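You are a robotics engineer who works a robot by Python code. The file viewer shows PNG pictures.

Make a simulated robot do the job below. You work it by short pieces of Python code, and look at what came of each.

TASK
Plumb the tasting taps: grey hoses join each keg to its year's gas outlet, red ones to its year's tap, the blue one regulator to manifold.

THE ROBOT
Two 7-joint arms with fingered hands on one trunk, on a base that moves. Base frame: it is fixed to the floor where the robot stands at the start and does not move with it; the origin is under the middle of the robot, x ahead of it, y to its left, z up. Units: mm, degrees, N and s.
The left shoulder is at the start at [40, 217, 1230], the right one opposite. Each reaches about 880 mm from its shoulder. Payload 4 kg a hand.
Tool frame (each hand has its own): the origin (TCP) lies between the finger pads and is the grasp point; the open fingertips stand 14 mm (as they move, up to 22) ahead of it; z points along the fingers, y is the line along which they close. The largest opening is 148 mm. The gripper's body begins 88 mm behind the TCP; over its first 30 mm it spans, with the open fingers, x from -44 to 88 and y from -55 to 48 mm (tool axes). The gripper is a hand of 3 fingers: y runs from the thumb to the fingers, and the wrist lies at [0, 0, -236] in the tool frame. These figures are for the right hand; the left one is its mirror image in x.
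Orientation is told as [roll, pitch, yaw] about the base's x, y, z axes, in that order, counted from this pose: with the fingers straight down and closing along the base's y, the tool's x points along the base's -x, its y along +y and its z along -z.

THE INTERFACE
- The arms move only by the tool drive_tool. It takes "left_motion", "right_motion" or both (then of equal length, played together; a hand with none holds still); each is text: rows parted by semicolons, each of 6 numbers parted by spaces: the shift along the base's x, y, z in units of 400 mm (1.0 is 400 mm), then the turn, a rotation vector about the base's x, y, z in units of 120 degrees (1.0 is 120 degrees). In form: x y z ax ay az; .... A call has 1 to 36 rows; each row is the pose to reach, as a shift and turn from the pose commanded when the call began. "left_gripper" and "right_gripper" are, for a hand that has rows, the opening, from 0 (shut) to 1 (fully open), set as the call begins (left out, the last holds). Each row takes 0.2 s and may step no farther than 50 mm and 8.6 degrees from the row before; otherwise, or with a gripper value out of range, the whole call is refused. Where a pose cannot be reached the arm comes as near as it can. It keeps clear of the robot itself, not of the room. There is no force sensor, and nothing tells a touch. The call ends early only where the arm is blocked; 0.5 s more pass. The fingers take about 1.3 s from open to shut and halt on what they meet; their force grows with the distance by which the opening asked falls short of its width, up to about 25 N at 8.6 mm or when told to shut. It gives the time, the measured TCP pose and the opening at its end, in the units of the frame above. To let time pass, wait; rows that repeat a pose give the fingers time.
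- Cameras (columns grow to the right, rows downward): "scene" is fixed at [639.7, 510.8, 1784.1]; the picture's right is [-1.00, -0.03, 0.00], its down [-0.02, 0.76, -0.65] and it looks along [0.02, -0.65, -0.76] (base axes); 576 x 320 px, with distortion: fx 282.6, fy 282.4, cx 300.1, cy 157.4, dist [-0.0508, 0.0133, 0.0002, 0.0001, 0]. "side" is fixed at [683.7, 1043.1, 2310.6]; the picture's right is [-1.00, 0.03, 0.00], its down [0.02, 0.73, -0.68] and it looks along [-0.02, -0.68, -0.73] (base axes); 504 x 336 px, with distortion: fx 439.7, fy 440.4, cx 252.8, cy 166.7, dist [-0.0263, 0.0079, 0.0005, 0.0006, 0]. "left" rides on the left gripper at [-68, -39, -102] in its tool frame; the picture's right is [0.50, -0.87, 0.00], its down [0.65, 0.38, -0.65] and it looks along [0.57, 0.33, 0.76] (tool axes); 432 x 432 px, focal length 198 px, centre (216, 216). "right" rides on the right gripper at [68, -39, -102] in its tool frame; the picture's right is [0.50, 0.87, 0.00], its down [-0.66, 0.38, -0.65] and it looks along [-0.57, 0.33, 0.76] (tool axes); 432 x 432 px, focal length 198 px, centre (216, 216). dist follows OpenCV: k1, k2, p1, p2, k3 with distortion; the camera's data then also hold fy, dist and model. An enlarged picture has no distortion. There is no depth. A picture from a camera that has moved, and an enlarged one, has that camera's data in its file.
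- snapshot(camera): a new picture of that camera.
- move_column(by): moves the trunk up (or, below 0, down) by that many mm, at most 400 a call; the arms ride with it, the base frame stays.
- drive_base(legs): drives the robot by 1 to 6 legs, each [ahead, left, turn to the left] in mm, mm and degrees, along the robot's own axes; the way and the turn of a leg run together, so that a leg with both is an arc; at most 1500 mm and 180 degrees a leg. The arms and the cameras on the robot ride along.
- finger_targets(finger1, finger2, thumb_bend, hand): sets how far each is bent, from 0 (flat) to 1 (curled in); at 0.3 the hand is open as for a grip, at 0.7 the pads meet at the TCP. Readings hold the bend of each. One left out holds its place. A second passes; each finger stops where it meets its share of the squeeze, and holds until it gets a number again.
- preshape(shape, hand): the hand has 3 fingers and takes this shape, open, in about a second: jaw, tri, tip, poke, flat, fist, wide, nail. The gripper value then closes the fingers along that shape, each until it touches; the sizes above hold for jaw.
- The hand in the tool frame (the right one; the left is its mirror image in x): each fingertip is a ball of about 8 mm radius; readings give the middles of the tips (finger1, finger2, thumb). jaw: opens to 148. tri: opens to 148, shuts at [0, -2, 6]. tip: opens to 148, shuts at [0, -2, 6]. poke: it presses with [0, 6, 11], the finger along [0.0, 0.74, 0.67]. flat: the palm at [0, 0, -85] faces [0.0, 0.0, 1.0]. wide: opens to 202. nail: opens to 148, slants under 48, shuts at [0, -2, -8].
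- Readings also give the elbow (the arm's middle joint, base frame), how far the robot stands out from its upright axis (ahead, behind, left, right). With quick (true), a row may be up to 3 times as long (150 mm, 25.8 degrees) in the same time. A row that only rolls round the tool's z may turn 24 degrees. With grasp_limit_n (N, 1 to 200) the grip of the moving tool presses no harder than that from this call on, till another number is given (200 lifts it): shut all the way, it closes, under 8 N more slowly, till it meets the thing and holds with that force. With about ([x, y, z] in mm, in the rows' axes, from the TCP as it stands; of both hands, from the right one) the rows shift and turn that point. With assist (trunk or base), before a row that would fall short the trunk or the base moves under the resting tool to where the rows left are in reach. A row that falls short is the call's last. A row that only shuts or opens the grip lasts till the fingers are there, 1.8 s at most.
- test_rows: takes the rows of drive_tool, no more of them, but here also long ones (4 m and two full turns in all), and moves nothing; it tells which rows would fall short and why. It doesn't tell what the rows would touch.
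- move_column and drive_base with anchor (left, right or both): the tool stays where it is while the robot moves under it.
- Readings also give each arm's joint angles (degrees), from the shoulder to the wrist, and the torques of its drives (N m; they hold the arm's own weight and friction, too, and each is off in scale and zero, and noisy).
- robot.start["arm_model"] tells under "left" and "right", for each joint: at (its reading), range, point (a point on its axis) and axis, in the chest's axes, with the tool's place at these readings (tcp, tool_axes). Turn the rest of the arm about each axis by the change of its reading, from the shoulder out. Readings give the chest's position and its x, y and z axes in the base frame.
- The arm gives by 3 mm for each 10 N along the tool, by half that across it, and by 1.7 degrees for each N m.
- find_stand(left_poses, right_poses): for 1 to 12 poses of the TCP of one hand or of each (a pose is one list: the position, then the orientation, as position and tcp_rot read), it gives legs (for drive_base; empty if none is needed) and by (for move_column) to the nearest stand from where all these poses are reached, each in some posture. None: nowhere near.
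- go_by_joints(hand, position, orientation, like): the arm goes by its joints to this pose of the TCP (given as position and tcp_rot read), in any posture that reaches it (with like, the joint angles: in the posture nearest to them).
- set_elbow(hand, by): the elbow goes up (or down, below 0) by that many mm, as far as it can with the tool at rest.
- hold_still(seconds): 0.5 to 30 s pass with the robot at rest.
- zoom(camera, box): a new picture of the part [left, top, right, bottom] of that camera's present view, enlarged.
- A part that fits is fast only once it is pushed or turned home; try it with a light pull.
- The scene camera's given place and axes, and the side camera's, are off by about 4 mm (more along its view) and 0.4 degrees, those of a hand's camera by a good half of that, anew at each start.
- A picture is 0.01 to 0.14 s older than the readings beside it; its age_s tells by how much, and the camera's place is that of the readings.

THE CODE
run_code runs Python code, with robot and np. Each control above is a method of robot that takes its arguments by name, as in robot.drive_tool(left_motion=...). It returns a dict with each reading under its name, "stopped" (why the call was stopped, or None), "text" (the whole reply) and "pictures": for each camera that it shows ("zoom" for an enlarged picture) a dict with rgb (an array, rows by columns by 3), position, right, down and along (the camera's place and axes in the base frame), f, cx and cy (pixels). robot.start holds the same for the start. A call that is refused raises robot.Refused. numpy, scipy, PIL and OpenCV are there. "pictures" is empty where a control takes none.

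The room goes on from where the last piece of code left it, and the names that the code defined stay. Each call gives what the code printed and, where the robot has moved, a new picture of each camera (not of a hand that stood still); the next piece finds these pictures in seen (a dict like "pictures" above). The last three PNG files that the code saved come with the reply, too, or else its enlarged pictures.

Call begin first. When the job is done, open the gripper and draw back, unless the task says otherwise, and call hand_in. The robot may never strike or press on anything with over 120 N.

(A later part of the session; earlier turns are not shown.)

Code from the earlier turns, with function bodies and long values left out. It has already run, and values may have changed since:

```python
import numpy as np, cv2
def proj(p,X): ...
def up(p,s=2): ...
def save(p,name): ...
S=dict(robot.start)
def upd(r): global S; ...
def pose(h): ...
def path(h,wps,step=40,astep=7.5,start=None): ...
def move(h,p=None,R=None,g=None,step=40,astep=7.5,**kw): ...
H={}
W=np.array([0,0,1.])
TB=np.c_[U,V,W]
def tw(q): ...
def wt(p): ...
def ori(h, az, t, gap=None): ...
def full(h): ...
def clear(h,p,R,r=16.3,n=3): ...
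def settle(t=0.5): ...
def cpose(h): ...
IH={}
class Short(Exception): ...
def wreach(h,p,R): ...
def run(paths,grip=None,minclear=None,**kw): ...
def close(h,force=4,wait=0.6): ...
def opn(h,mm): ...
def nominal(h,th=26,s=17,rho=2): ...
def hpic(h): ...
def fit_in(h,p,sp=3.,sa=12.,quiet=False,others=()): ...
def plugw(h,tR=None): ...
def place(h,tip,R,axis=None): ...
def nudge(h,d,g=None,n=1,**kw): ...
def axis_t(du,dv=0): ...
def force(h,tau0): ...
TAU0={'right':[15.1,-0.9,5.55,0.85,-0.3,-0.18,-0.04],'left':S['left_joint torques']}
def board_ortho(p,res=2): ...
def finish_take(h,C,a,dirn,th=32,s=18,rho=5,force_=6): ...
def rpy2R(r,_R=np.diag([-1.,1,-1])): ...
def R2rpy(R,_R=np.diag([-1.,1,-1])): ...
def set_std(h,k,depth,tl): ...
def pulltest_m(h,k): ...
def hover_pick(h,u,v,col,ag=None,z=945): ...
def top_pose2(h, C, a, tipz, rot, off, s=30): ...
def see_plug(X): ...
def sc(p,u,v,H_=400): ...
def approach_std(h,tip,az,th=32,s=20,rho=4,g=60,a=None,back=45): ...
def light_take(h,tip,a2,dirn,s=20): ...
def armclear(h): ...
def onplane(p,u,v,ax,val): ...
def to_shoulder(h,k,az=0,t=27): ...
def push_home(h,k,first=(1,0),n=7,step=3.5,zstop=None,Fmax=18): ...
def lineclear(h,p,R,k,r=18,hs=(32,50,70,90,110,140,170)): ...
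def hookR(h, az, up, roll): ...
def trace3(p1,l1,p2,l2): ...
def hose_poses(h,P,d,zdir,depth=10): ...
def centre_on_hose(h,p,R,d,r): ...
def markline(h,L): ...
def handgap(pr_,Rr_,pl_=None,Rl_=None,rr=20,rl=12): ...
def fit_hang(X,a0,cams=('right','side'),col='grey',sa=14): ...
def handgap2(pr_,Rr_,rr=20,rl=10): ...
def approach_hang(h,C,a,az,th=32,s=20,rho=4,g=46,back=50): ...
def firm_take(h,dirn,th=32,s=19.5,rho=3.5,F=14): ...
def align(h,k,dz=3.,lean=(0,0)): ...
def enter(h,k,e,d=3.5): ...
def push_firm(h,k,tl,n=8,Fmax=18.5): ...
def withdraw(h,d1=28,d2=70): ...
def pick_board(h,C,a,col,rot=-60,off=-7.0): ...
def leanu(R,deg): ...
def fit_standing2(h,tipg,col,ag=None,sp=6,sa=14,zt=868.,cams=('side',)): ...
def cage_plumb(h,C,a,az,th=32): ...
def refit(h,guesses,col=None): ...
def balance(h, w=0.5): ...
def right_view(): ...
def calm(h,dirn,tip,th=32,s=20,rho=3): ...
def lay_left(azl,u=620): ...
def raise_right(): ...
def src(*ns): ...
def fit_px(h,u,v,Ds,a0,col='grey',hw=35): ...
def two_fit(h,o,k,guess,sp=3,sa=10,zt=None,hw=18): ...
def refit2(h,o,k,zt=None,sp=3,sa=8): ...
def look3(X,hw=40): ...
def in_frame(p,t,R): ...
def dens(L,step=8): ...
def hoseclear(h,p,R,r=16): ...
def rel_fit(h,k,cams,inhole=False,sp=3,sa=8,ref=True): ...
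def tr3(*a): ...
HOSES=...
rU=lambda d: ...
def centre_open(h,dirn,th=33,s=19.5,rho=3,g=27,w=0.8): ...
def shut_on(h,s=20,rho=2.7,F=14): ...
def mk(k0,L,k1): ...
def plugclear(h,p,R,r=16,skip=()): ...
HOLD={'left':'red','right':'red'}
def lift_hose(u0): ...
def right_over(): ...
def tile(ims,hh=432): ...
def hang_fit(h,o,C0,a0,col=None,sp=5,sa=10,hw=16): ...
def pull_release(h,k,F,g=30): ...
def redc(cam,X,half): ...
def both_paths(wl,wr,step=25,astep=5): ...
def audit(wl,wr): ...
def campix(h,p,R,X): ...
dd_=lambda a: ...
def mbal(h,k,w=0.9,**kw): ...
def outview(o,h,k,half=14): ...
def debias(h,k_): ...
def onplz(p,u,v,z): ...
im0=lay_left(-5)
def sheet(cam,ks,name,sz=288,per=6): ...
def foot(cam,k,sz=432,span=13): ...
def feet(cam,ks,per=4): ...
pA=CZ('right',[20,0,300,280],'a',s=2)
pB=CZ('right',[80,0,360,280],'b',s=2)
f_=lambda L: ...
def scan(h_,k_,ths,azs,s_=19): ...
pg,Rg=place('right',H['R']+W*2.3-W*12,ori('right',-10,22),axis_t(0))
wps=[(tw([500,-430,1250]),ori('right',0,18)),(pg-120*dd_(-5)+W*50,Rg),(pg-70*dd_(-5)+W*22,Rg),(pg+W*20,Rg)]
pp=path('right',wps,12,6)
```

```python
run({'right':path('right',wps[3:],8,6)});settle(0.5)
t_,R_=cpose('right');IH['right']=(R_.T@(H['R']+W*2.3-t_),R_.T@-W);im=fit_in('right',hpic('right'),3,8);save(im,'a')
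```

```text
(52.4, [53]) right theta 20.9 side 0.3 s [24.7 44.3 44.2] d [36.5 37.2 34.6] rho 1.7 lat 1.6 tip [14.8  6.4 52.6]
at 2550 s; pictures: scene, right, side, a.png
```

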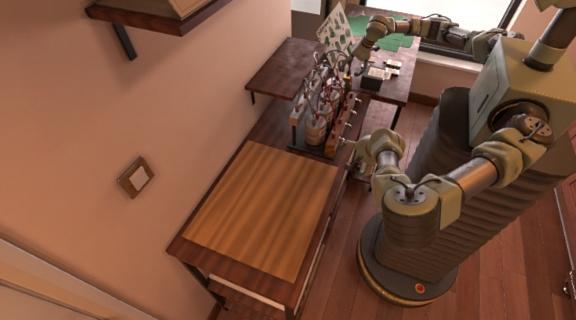

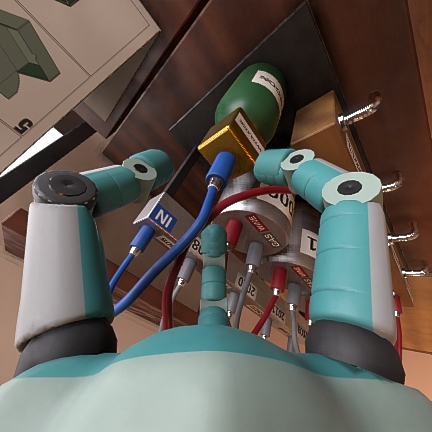

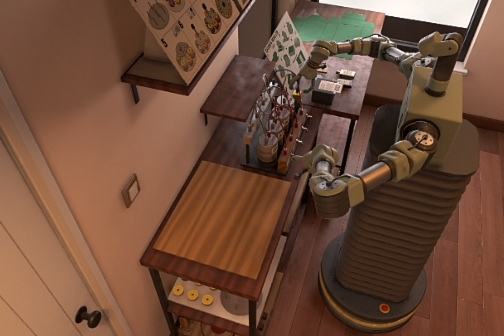

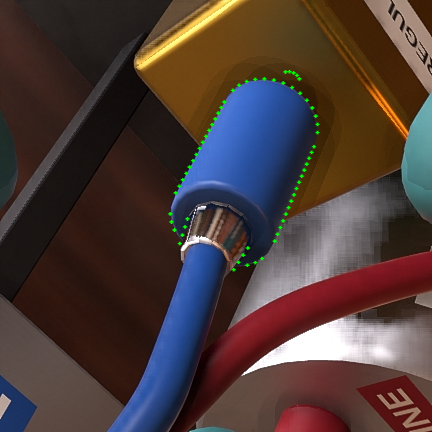

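```python
tip_,ax_=plugw('right',cpose('right'));IH['right']=nominal('right',21,19.5,1.5)
p_,R_=place('right',tip_,cpose('right')[1]);print(wt(p_).round(1),wt(pg).round(1),wt(tip_-H['R']).round(1))
p_=(p_+pg)/2;run({'right':path('right',[(p_,R_)],6,5)});nudge('right',[0,0,0],g=28/148,grasp_limit_n=6);settle(0.8)
t_,R_=cpose('right');IH['right']=(R_.T@(H['R']+W*2.3-t_),R_.T@-W);im=fit_in('right',hpic('right'),3,8);save(im,'a')
```

```text
[ 620.7 -467.2 1030.1] [ 621.6 -467.8 1028.4] [-0.3  0.5 -8.6]
(51.0, [51]) right theta 21.0 side 0.6 s [10.4 22.1 22. ] d [20.5 20.9 21.5] rho 1.2 lat -0.5 tip [ 8.4  5.1 34.7]
at 2554 s; pictures: scene, right, side, a.png
```

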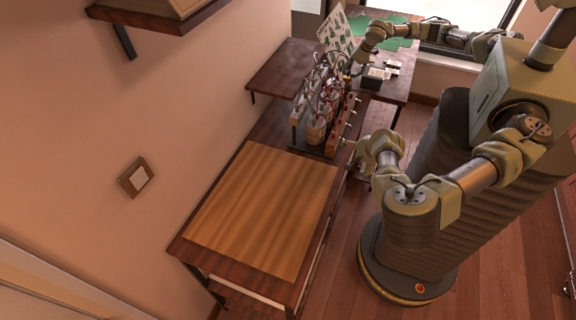

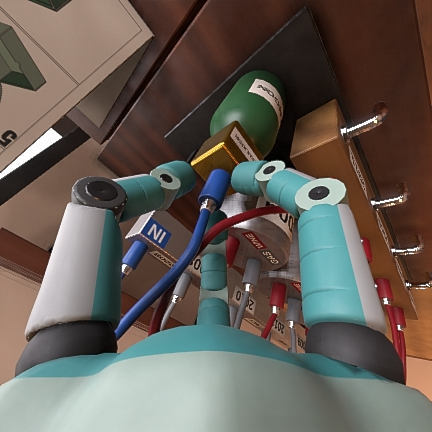

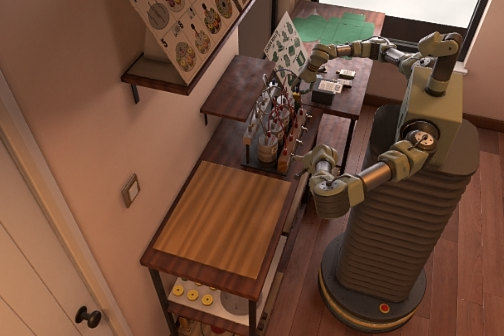

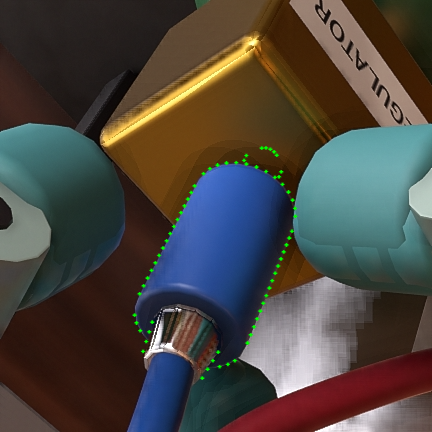

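```python
nudge('right',[0,0,-1]);TAU0['right']=S['right_joint torques'];close('right',8,0.3);close('right',25,0)
print(wt(cpose('right')[0]).round(1),force('right',TAU0['right']));im0=fit_in('right',hpic('right'),3,8)
for i in range(7):
    nudge('right',[0,0,-2.5]);Fv=force('right',TAU0['right']);F_=Fv[2];print(wt(cpose('right')[0]).round(1),Fv)
    if F_>17:break
im=fit_in('right',hpic('right'),3,8);tip_,ax_=plugw('right',cpose('right'));print(wt(tip_-H['R']).round(1),wt(ax_).round(3));save(np.hstack([im0,im]),'a');save(feet('left',['R'],1),'b')
```

```text
Traceback (most recent call last):
  File "code528", line 1, in <module>
    nudge('right',[0,0,-1]);TAU0['right']=S['right_joint torques'];close('right',8,0.3);close('right',25,0)
                                                                   ~~~~~^^^^^^^^^^^^^^^
  File "code57", line 4, in close
    if wait:settle(wait)
            ~~~~~~^^^^^^
  File "code30", line 2, in settle
    def settle(t=0.5): upd(robot.hold_still(seconds=t))
                           ~~~~~~~~~~~~~~~~^^^^^^^^^^^
Refused: 0.3 is not a number from 0.5 to 30
at 2556 s; pictures: scene, right, side
```

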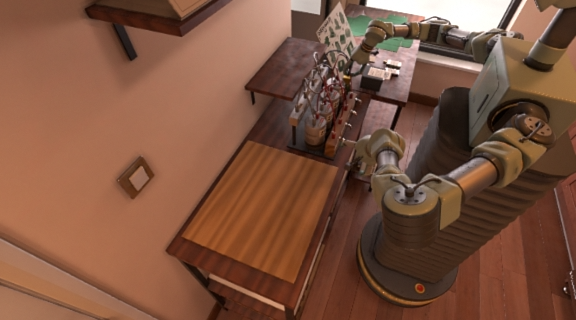

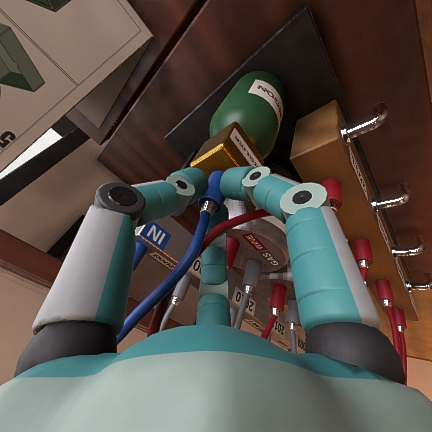

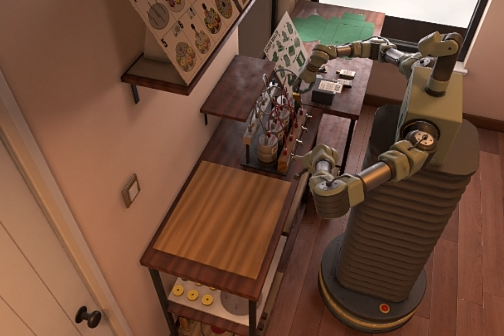

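```python
print(force('right',TAU0['right']));close('right',25,0)
print(wt(cpose('right')[0]).round(1),force('right',TAU0['right']));im0=fit_in('right',hpic('right'),3,8);b0=foot('left','R')
for i in range(7):
    nudge('right',[0,0,-2.5]);Fv=force('right',TAU0['right']);F_=Fv[2];print(wt(cpose('right')[0]).round(1),Fv)
    if F_>17:break
im=fit_in('right',hpic('right'),3,8);tip_,ax_=plugw('right',cpose('right'));print(wt(tip_-H['R']).round(1),wt(ax_).round(3));save(np.hstack([im0,im,np.vstack([b0,foot('left','R')])]),'a')
```

```text
[ 1.3 -0.6 -0.6]
gap 10.4 [[10.9, 6.3, 4.4], [-12.0, 7.7, 5.5], [0.3, -12.0, 5.9]]
[ 620.8 -468.6 1026.6] [ 1.3 -0.8 -1.5]
(31.5, [20]) right theta 21.7 side 3.9 s [14.  20.9 18.7] d [14.  11.2 13.3] rho 1.7 lat -2.1 tip [ 8.1  4.8 33.7]
[ 622.5 -468.5 1024.9] [-0.8 -1.4  2.7]
[ 622.2 -468.3 1024.6] [-2.6 -1.8  7. ]
[ 621.8 -467.4 1025.5] [-3.6 -1.   9.6]
[ 622.1 -469.7 1023.2] [-2.  -0.6  9.6]
[ 622.2 -469.8 1023. ] [-4.3 -1.2 13.6]
[ 620.3 -467.8 1022.8] [-5.1 -2.6 18.6]
(29.4, [19]) right theta 21.5 side 4.2 s [13.5 19.8 17.2] d [13.6 12.  13.1] rho 2.0 lat -2.0 tip [ 7.4  4.2 32.6]
[ -0.4  -0.2 -12.6] [ 0.003 -0.074 -0.997]
at 2560 s; pictures: scene, right, side, a.png
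```

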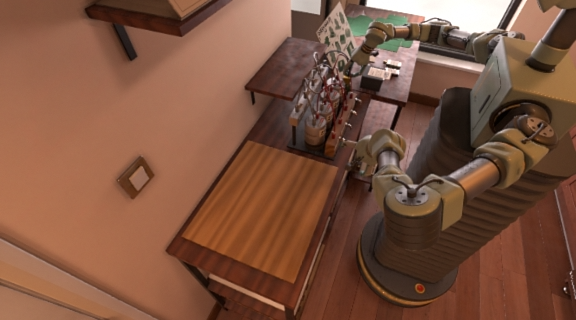

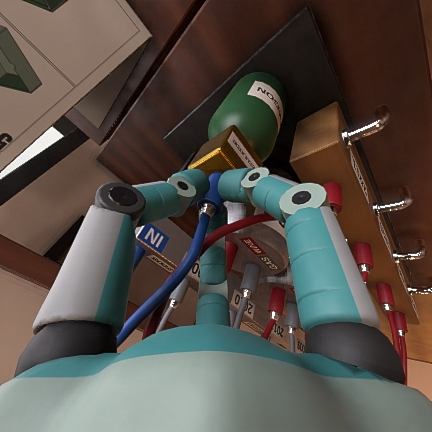

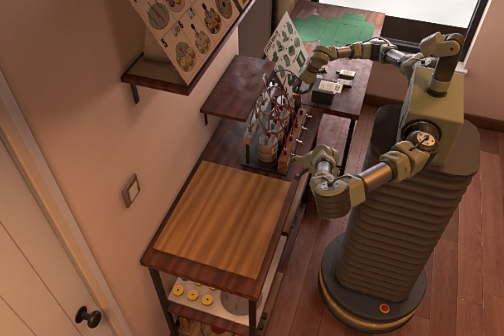

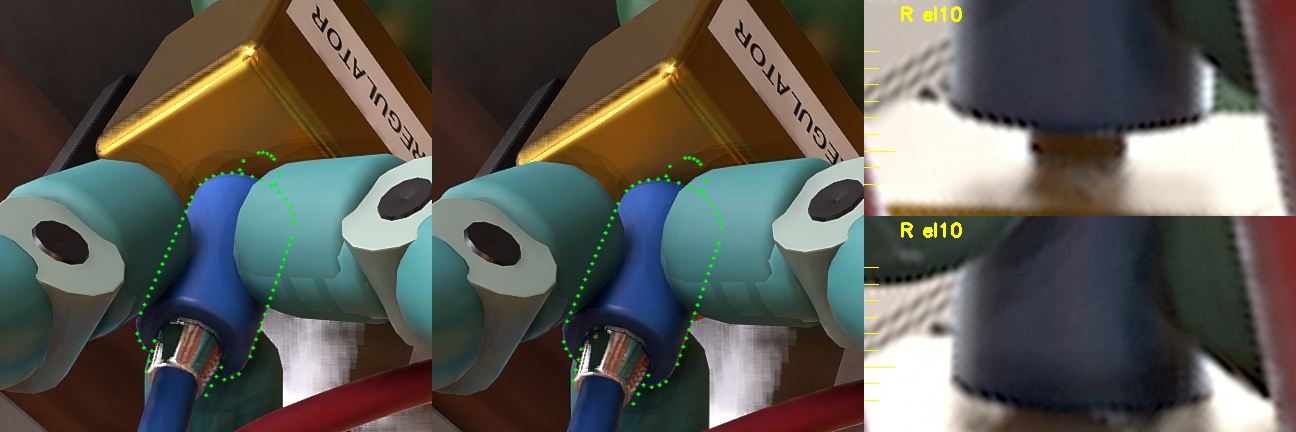

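```python
def soft_release(h,k,F,g,obs,pull=3.5):
    ims=[foot(obs,k)];Fv=force(h,TAU0[h]);nudge(h,tw([Fv[0]*0.2,Fv[1]*0.2,F*0.45]),n=2);print('unloaded',force(h,TAU0[h]));ims.append(foot(obs,k))
    for i in range(5):
        Fz=force(h,TAU0[h])[2]
        if Fz<-pull:break
        nudge(h,[0,0,1.6]);print('pull',wt(cpose(h)[0]).round(1),force(h,TAU0[h]))
    ims.append(foot(obs,k));Fz=force(h,TAU0[h])[2]
    nudge(h,[0,0,(Fz-5)*0.55]);print('press',force(h,TAU0[h]));opn(h,g);settle(0.5);nudge(h,[0,0,5]);ims.append(foot(obs,k));return np.hstack(ims)
save(soft_release('right','R',F_,34,'left'),'a')
```

```text
unloaded [ 0.8 -0.9  4.4]
pull [ 620.3 -469.3 1022.7] [ 3.6 -0.7  1.3]
pull [ 620.3 -469.3 1022.8] [ 3.8 -0.3  0.3]
pull [ 620.2 -469.5 1023. ] [ 5.3  0.1 -2.9]
pull [ 621.5 -469.3 1023.4] [ 3.  -0.  -4.9]
press [2.1 0.4 2.5]
at 2566 s; pictures: scene, right, side, a.png
```

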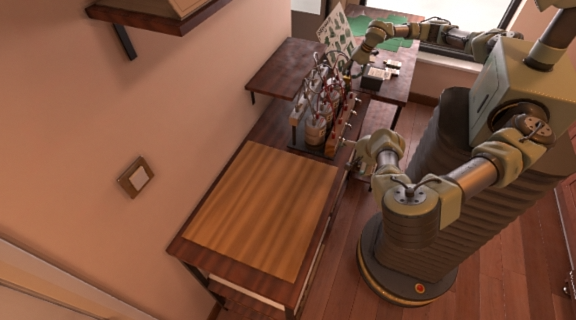

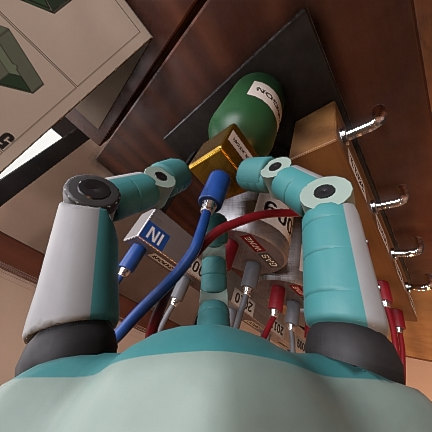

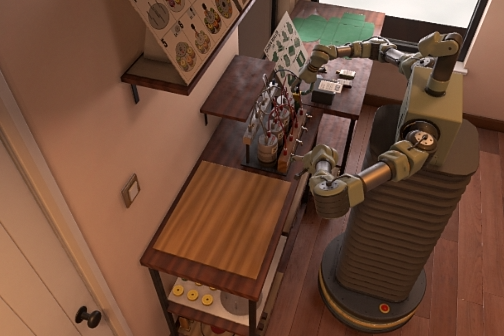

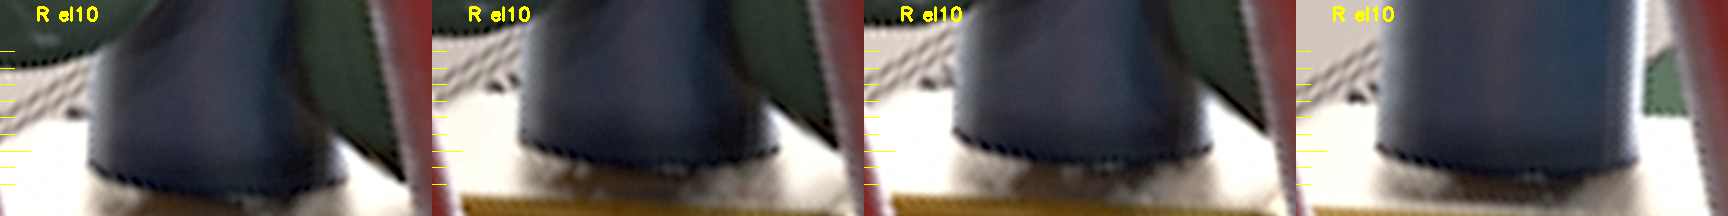

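```python
t_,R_=pose('right')
run({'right':path('right',[(t_+W*18,None)],8,5)},grip={'right':56/148});settle(0.5)
run({'right':path('right',[(t_+W*22-70*dd_(-5),None),(t_+W*40-130*dd_(-5),None)],10,5)})
p_,R_=tw([485,-395,1018]),ori('right',10,55)
try:move('right',p_,R_,step=20,astep=6,g=125/148)
except Short as ex:print(ex)
settle(0.5);save(feet('right',['R','Min','M3','M2','M1','M0','K3w','K3g','K2w','K2g','K1w','K1g','K0w','K0g','T3','T2']),'a')
```

```text
None right hand out of reach, approached as far as the arm can: row 3 (row 3: joint 5 at its end (1 is at the shoulder); short by 4.0 mm and 2.0 degrees) {'right': (array([ 492., -432., 1047.]), [56.3, 75.3, -72.5, 139.2, -164.4, 85.7, 107.1])}
at 2572 s; pictures: scene, right, side, a.png
```

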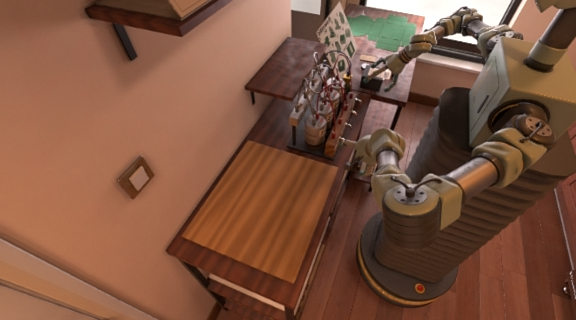

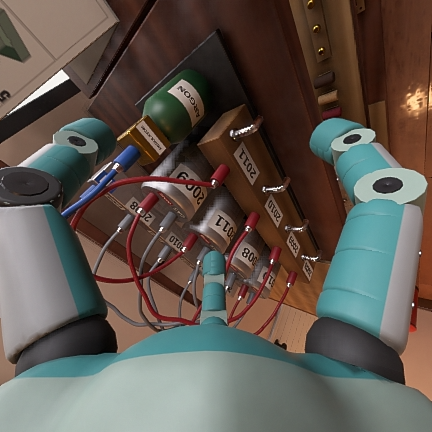

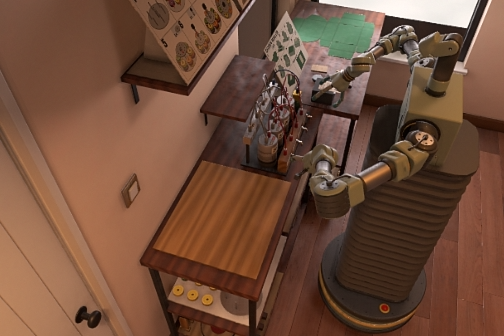

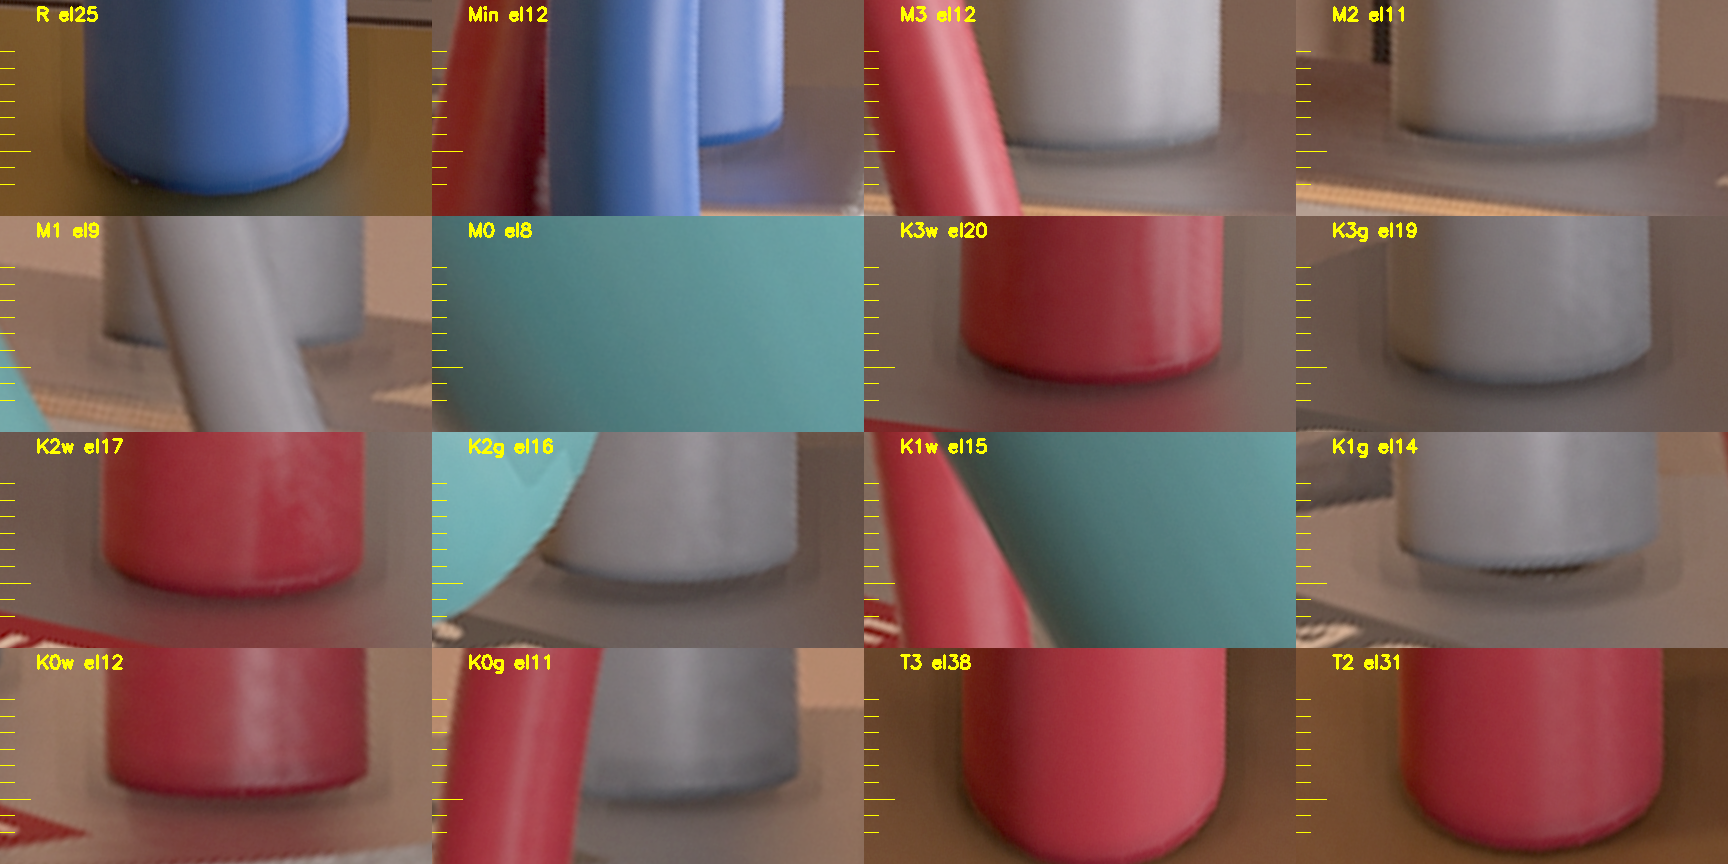

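```python
for h_ in ('left','right'):
    t_,R_=pose(h_);print(h_,clear(h_,t_-65*W,R_,r=70,n=2),campix(h_,t_-65*W,R_,H['R'])[1].round())
upd(robot.move_column(by=-62));settle(0.5)
KS=['R','Min','M3','M2','M1','M0','K3w','K3g','K2w','K2g','K1w','K1g','K0w','K0g','T3','T2']
save(feet('right',KS),'a');save(feet('left',KS[:14]+['T0','T1']),'b')
```

```text
left [('table', 98.5), ('tap', 108.5)] [ 468.  144. 1045.]
right [('taps', 55.1), ('tap', 55.1)] [ 398. -498. 1042.]
at 2574 s; pictures: scene, right, left, side, a.png, b.png
```

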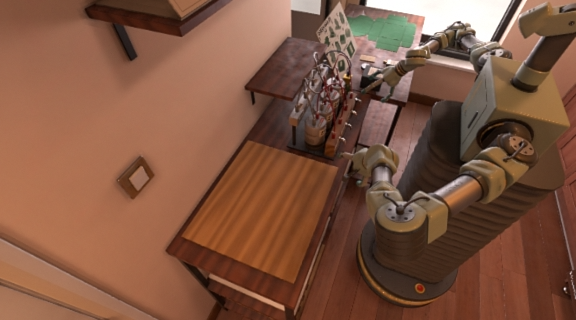

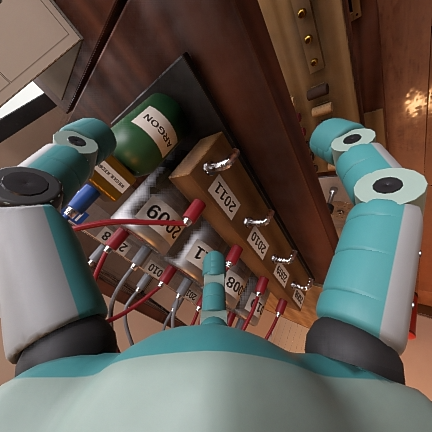

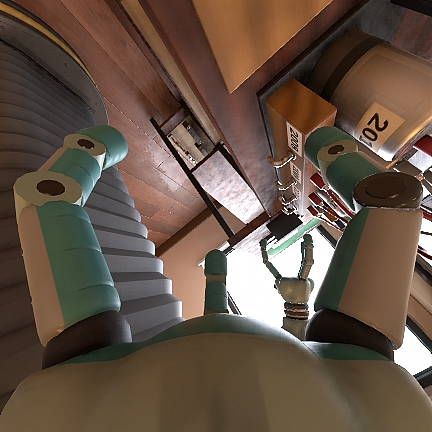

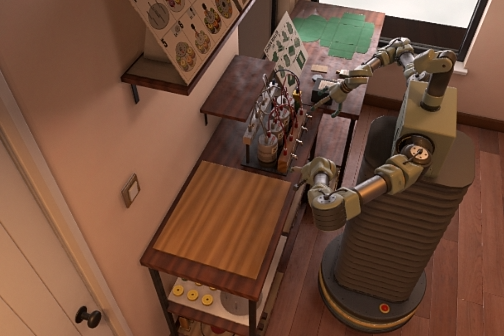

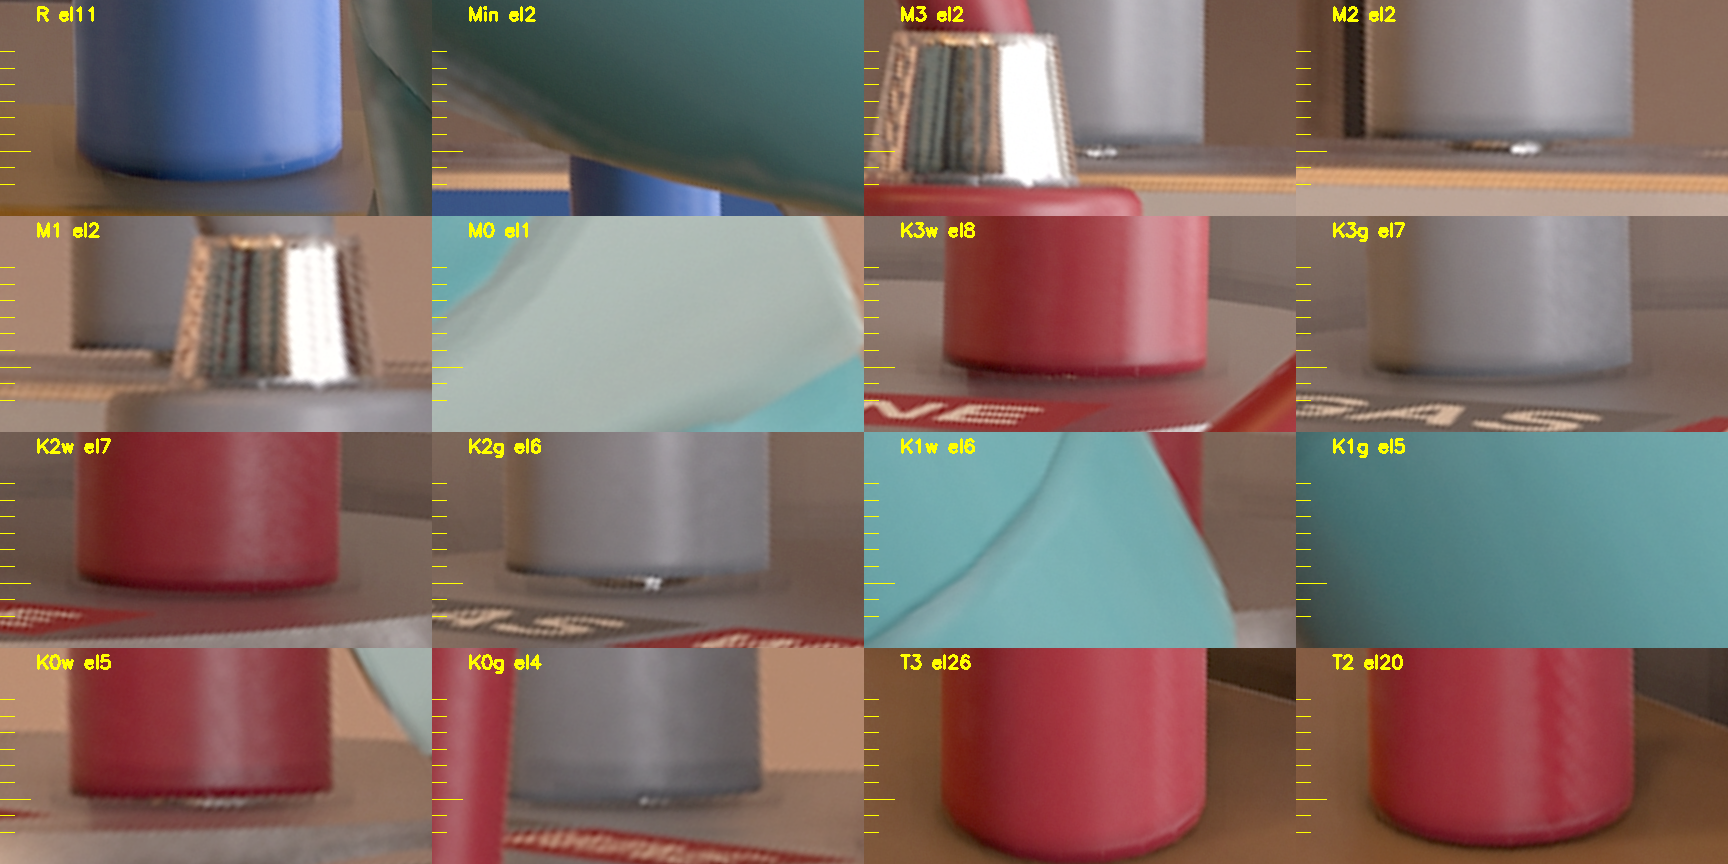

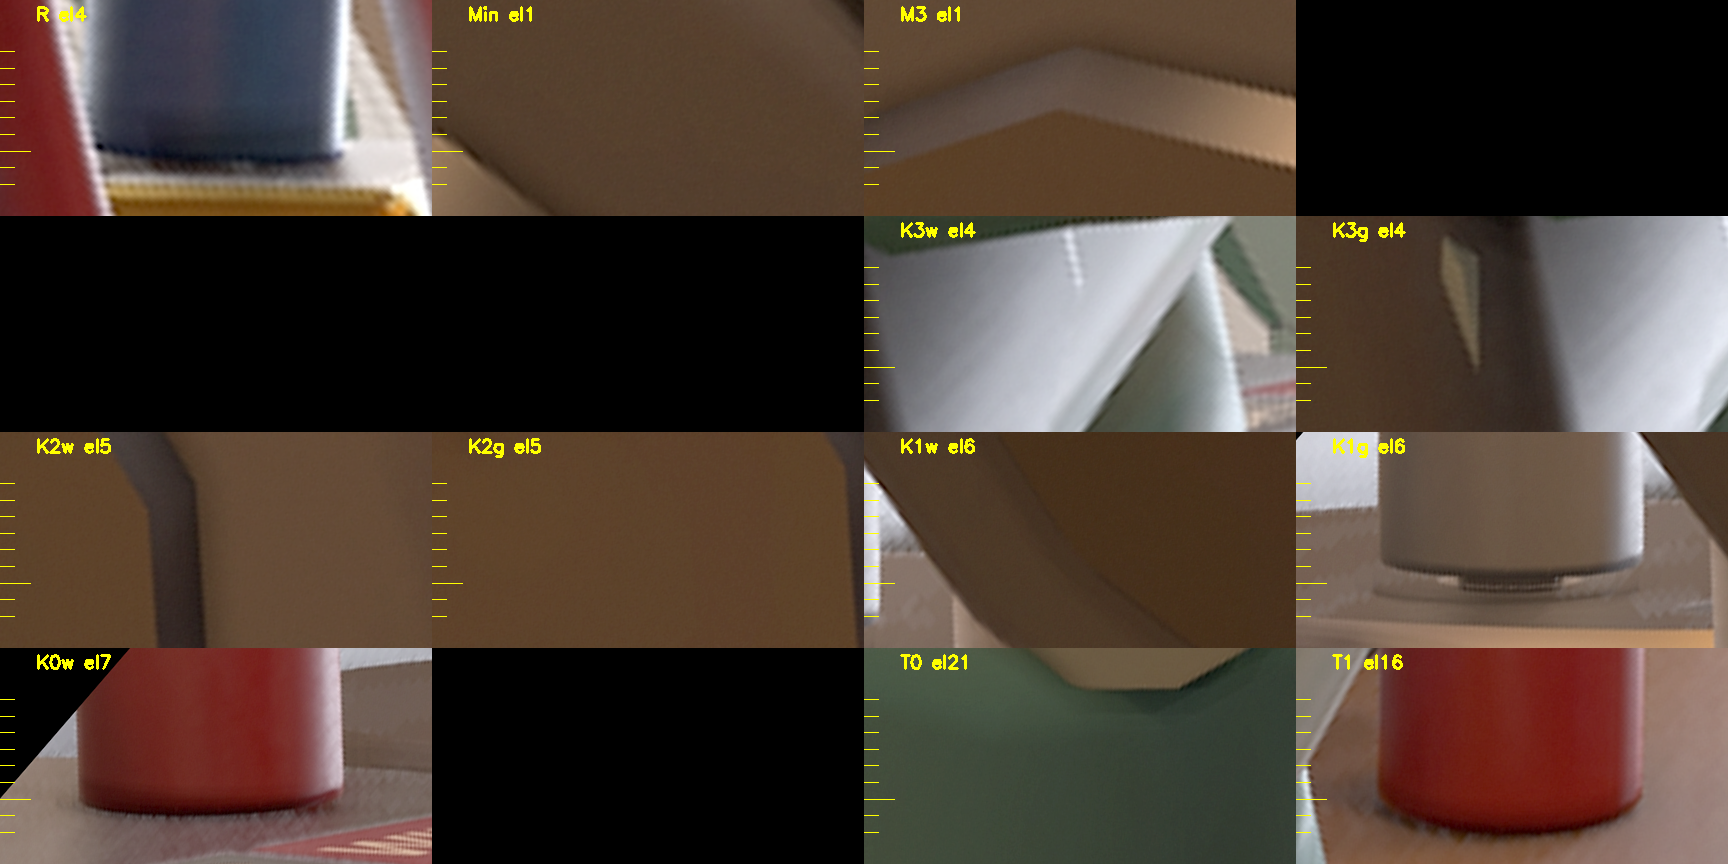

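```python
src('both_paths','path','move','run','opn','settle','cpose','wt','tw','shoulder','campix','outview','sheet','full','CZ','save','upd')
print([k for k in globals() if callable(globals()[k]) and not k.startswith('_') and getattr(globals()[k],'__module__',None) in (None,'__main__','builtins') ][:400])
for h_ in ('left','right'):
    p_,R_=cpose(h_);print(h_,wt(p_).round(1),(TB.T@R_).round(2).tolist(),S[h_+'_joint angles'])
print({k:wt(v).round(1).tolist() for k,v in H.items()})
print(S.keys())
```

```text
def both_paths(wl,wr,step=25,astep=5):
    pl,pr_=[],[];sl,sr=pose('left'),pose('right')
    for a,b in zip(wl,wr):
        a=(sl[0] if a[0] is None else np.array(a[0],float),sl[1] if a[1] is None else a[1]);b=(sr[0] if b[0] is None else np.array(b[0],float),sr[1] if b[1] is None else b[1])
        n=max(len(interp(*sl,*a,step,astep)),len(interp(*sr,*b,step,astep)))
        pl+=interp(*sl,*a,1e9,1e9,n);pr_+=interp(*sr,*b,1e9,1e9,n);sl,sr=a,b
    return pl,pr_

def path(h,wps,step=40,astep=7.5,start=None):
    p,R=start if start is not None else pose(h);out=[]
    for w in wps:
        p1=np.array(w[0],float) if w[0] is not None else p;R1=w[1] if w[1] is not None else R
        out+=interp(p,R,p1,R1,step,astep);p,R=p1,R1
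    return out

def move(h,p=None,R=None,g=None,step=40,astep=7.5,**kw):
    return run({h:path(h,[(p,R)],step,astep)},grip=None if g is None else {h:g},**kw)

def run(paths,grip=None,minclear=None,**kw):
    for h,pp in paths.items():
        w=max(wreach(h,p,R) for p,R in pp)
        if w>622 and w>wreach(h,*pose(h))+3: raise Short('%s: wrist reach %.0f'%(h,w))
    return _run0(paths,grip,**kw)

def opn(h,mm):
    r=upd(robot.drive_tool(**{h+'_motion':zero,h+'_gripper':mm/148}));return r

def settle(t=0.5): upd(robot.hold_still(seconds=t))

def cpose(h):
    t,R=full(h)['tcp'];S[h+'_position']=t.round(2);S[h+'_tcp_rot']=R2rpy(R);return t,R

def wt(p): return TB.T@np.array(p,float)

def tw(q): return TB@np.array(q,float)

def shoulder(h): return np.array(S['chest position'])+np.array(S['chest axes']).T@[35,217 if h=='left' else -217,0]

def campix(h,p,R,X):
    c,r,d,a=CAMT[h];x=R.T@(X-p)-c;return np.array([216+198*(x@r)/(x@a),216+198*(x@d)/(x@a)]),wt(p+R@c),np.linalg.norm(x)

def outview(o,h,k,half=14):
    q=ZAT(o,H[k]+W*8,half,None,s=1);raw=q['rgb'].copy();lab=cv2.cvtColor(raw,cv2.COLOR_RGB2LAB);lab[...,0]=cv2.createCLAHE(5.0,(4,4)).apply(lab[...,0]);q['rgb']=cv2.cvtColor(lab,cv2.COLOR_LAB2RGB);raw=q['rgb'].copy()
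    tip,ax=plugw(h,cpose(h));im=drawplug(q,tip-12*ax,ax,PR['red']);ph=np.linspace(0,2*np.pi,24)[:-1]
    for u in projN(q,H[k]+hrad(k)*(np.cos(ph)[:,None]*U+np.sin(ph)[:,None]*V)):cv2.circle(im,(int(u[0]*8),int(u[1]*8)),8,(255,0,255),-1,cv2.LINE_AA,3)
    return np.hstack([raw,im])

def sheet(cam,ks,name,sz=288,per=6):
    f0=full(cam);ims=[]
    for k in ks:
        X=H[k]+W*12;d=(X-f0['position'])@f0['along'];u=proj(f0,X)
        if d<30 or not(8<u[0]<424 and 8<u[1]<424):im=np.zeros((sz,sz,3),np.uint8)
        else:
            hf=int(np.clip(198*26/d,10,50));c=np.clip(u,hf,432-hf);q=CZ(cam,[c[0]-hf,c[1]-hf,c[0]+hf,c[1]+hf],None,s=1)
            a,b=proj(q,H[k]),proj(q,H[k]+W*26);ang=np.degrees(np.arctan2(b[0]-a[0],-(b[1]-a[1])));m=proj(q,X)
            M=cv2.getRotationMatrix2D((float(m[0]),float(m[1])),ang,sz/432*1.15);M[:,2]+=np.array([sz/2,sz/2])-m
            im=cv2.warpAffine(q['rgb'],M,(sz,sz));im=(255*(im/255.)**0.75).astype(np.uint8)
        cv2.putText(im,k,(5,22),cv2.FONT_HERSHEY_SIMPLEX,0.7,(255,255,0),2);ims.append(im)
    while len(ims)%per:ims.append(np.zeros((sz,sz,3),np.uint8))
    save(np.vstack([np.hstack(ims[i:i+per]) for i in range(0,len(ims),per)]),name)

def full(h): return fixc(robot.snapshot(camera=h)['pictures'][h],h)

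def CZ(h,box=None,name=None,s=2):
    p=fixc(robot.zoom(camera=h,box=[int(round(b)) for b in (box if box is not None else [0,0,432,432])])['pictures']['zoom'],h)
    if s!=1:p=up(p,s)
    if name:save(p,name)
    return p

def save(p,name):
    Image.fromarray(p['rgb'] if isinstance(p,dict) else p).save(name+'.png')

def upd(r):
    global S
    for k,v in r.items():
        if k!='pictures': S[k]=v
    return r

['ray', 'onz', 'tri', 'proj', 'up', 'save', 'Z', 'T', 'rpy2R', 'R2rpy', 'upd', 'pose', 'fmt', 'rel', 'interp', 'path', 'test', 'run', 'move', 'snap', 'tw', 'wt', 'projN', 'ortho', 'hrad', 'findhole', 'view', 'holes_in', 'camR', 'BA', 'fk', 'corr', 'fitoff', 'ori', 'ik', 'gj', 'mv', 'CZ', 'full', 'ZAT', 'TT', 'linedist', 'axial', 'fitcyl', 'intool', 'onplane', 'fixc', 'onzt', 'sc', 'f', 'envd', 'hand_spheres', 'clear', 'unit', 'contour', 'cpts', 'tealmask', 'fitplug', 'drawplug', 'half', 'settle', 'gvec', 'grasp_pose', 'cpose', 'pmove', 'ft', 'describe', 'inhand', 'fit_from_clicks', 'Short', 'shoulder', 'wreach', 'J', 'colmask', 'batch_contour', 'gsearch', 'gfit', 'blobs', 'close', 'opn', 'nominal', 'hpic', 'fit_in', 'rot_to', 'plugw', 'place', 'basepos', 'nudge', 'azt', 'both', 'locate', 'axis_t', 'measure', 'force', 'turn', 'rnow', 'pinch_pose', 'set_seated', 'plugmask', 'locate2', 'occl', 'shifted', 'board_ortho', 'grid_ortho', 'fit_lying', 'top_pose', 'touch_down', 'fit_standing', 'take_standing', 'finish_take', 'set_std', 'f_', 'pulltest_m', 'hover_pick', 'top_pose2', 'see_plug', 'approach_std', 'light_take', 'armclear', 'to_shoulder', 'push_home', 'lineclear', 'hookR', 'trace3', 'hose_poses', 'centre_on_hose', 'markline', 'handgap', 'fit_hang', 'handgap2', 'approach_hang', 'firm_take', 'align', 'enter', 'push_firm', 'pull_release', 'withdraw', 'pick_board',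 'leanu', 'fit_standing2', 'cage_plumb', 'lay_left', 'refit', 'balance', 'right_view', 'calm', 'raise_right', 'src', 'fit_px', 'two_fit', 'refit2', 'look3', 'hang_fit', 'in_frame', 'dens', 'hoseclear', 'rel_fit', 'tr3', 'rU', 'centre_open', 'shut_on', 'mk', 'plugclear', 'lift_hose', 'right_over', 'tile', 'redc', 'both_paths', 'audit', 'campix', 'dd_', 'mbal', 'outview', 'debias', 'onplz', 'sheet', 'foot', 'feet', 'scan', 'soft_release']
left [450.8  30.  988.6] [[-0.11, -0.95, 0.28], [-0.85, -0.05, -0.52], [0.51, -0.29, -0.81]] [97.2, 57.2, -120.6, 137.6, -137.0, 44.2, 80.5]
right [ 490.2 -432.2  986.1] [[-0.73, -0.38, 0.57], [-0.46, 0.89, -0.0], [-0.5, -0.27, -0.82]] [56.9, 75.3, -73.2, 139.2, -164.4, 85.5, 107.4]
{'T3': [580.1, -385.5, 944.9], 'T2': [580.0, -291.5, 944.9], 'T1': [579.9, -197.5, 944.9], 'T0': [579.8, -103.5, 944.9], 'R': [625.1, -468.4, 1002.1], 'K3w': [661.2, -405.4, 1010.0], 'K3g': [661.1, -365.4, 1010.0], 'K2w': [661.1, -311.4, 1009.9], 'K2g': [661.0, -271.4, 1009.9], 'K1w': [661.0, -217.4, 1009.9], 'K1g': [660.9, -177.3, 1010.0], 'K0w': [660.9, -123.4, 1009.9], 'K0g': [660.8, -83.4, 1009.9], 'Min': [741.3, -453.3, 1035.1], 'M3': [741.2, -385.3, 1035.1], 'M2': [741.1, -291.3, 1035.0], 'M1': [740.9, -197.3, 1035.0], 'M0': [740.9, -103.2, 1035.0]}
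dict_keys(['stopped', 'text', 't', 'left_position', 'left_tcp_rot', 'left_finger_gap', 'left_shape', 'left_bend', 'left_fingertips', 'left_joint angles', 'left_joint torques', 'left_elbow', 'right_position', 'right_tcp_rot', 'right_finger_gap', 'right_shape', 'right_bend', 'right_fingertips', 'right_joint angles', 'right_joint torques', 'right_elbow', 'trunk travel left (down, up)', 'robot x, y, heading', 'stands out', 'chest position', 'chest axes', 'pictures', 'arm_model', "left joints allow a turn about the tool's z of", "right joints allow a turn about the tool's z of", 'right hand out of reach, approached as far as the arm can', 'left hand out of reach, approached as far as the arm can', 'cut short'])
at 2574 s; pictures: none, as the robot has not moved
```

```python
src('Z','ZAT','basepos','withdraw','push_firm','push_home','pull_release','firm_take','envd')
print(S['robot x, y, heading'],S['chest position'],S['trunk travel left (down, up)'],S['stands out'])
q_=robot.snapshot(camera='scene')['pictures']['scene'];u_=proj(q_,H['K1g']);print(u_)
z_=robot.zoom(camera='scene',box=[int(u_[0]-75),int(u_[1]-50),int(u_[0]+75),int(u_[1]+50)])['pictures']['zoom'];save(up(z_,2),'a')
save(up(full('left'),2),'b');save(up(full('right'),2),'c')
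HOLD['left']='grey'
scan('left','K1g',[20,25,30],[0,10,20,25,30,40])
print({k:len(v) for k,v in HOSES.items()})
```

```text
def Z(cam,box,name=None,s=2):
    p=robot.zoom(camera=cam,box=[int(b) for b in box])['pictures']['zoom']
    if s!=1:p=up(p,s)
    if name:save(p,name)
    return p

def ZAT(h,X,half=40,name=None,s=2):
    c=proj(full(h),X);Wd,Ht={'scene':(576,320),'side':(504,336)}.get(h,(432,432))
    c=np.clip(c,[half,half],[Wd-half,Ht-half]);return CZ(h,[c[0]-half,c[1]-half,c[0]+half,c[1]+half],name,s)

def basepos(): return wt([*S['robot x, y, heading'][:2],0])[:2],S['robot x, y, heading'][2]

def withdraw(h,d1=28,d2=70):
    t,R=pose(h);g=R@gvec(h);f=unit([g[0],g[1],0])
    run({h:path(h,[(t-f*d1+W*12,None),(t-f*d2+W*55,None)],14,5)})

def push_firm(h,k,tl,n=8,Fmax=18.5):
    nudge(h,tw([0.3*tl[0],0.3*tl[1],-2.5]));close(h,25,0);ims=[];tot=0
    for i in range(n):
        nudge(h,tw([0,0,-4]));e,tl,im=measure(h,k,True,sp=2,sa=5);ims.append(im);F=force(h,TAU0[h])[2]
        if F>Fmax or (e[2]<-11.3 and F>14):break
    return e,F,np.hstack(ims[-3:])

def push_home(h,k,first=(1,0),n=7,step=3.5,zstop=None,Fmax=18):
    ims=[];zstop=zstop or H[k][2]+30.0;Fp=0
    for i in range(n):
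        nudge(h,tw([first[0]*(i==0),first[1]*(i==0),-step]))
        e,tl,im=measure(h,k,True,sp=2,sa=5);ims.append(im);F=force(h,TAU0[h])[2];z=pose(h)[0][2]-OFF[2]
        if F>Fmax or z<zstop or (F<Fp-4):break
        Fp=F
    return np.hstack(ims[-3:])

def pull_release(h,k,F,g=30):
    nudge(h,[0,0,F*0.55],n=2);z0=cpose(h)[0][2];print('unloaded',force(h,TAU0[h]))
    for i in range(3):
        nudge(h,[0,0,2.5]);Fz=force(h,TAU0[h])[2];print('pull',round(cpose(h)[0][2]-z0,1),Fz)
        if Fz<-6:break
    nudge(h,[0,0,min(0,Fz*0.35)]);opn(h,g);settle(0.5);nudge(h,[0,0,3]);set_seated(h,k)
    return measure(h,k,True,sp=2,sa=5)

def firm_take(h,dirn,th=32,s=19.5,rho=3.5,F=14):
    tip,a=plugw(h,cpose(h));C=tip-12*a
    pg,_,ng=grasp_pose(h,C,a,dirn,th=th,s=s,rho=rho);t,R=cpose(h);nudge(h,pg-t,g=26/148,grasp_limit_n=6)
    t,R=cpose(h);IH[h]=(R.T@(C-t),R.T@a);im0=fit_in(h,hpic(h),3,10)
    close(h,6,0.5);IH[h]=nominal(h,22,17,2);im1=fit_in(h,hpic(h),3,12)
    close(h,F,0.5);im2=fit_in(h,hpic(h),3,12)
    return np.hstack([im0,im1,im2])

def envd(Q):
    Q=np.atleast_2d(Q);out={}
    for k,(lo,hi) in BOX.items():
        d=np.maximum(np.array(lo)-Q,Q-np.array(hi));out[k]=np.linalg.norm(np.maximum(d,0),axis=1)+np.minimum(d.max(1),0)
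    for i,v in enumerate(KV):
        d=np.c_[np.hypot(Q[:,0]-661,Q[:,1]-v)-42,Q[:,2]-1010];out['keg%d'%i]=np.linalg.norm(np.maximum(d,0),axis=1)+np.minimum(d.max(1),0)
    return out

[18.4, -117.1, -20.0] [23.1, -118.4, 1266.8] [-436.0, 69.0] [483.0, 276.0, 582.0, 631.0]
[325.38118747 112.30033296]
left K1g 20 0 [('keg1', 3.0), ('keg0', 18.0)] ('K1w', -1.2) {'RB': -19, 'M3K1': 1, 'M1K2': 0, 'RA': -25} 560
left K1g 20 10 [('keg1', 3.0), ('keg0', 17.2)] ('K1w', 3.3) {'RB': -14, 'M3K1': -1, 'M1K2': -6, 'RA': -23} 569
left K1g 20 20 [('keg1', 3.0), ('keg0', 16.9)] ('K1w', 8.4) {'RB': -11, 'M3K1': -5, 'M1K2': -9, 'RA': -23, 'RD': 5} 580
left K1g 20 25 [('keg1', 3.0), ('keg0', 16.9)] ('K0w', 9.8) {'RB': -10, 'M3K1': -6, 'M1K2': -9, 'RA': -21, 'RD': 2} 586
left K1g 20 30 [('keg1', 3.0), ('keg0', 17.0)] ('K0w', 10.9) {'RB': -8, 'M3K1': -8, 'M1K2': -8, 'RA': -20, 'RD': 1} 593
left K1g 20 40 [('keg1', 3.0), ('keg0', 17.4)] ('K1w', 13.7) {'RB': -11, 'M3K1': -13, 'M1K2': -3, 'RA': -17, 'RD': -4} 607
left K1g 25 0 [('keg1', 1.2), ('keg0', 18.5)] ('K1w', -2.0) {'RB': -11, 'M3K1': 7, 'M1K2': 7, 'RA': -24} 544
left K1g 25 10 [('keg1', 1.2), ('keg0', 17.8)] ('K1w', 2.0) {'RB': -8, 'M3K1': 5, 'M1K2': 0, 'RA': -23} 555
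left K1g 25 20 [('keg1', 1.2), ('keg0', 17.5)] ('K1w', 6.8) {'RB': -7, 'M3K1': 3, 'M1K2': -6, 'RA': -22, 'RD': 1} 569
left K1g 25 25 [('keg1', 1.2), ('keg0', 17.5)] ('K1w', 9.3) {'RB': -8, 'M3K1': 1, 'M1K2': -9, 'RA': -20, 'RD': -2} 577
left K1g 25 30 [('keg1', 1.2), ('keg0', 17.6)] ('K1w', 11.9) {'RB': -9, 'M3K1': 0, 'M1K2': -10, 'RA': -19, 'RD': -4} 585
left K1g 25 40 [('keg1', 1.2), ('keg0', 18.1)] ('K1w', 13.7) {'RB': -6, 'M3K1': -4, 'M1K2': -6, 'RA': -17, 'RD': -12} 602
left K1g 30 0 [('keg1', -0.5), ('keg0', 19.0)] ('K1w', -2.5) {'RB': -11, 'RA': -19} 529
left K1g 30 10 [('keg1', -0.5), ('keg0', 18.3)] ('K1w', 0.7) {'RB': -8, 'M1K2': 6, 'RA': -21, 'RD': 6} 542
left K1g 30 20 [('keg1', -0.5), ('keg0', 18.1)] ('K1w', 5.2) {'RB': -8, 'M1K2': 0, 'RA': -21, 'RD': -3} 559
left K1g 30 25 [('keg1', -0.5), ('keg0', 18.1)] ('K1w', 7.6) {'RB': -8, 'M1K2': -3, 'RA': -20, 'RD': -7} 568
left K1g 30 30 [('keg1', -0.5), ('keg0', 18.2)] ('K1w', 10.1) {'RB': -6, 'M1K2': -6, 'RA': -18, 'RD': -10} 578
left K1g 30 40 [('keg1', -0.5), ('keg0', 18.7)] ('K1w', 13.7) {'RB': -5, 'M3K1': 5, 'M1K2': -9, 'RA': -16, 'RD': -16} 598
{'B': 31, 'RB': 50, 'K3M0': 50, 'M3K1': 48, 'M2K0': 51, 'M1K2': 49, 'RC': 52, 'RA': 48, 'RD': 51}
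at 2574 s; pictures: a.png, b.png, c.png
```

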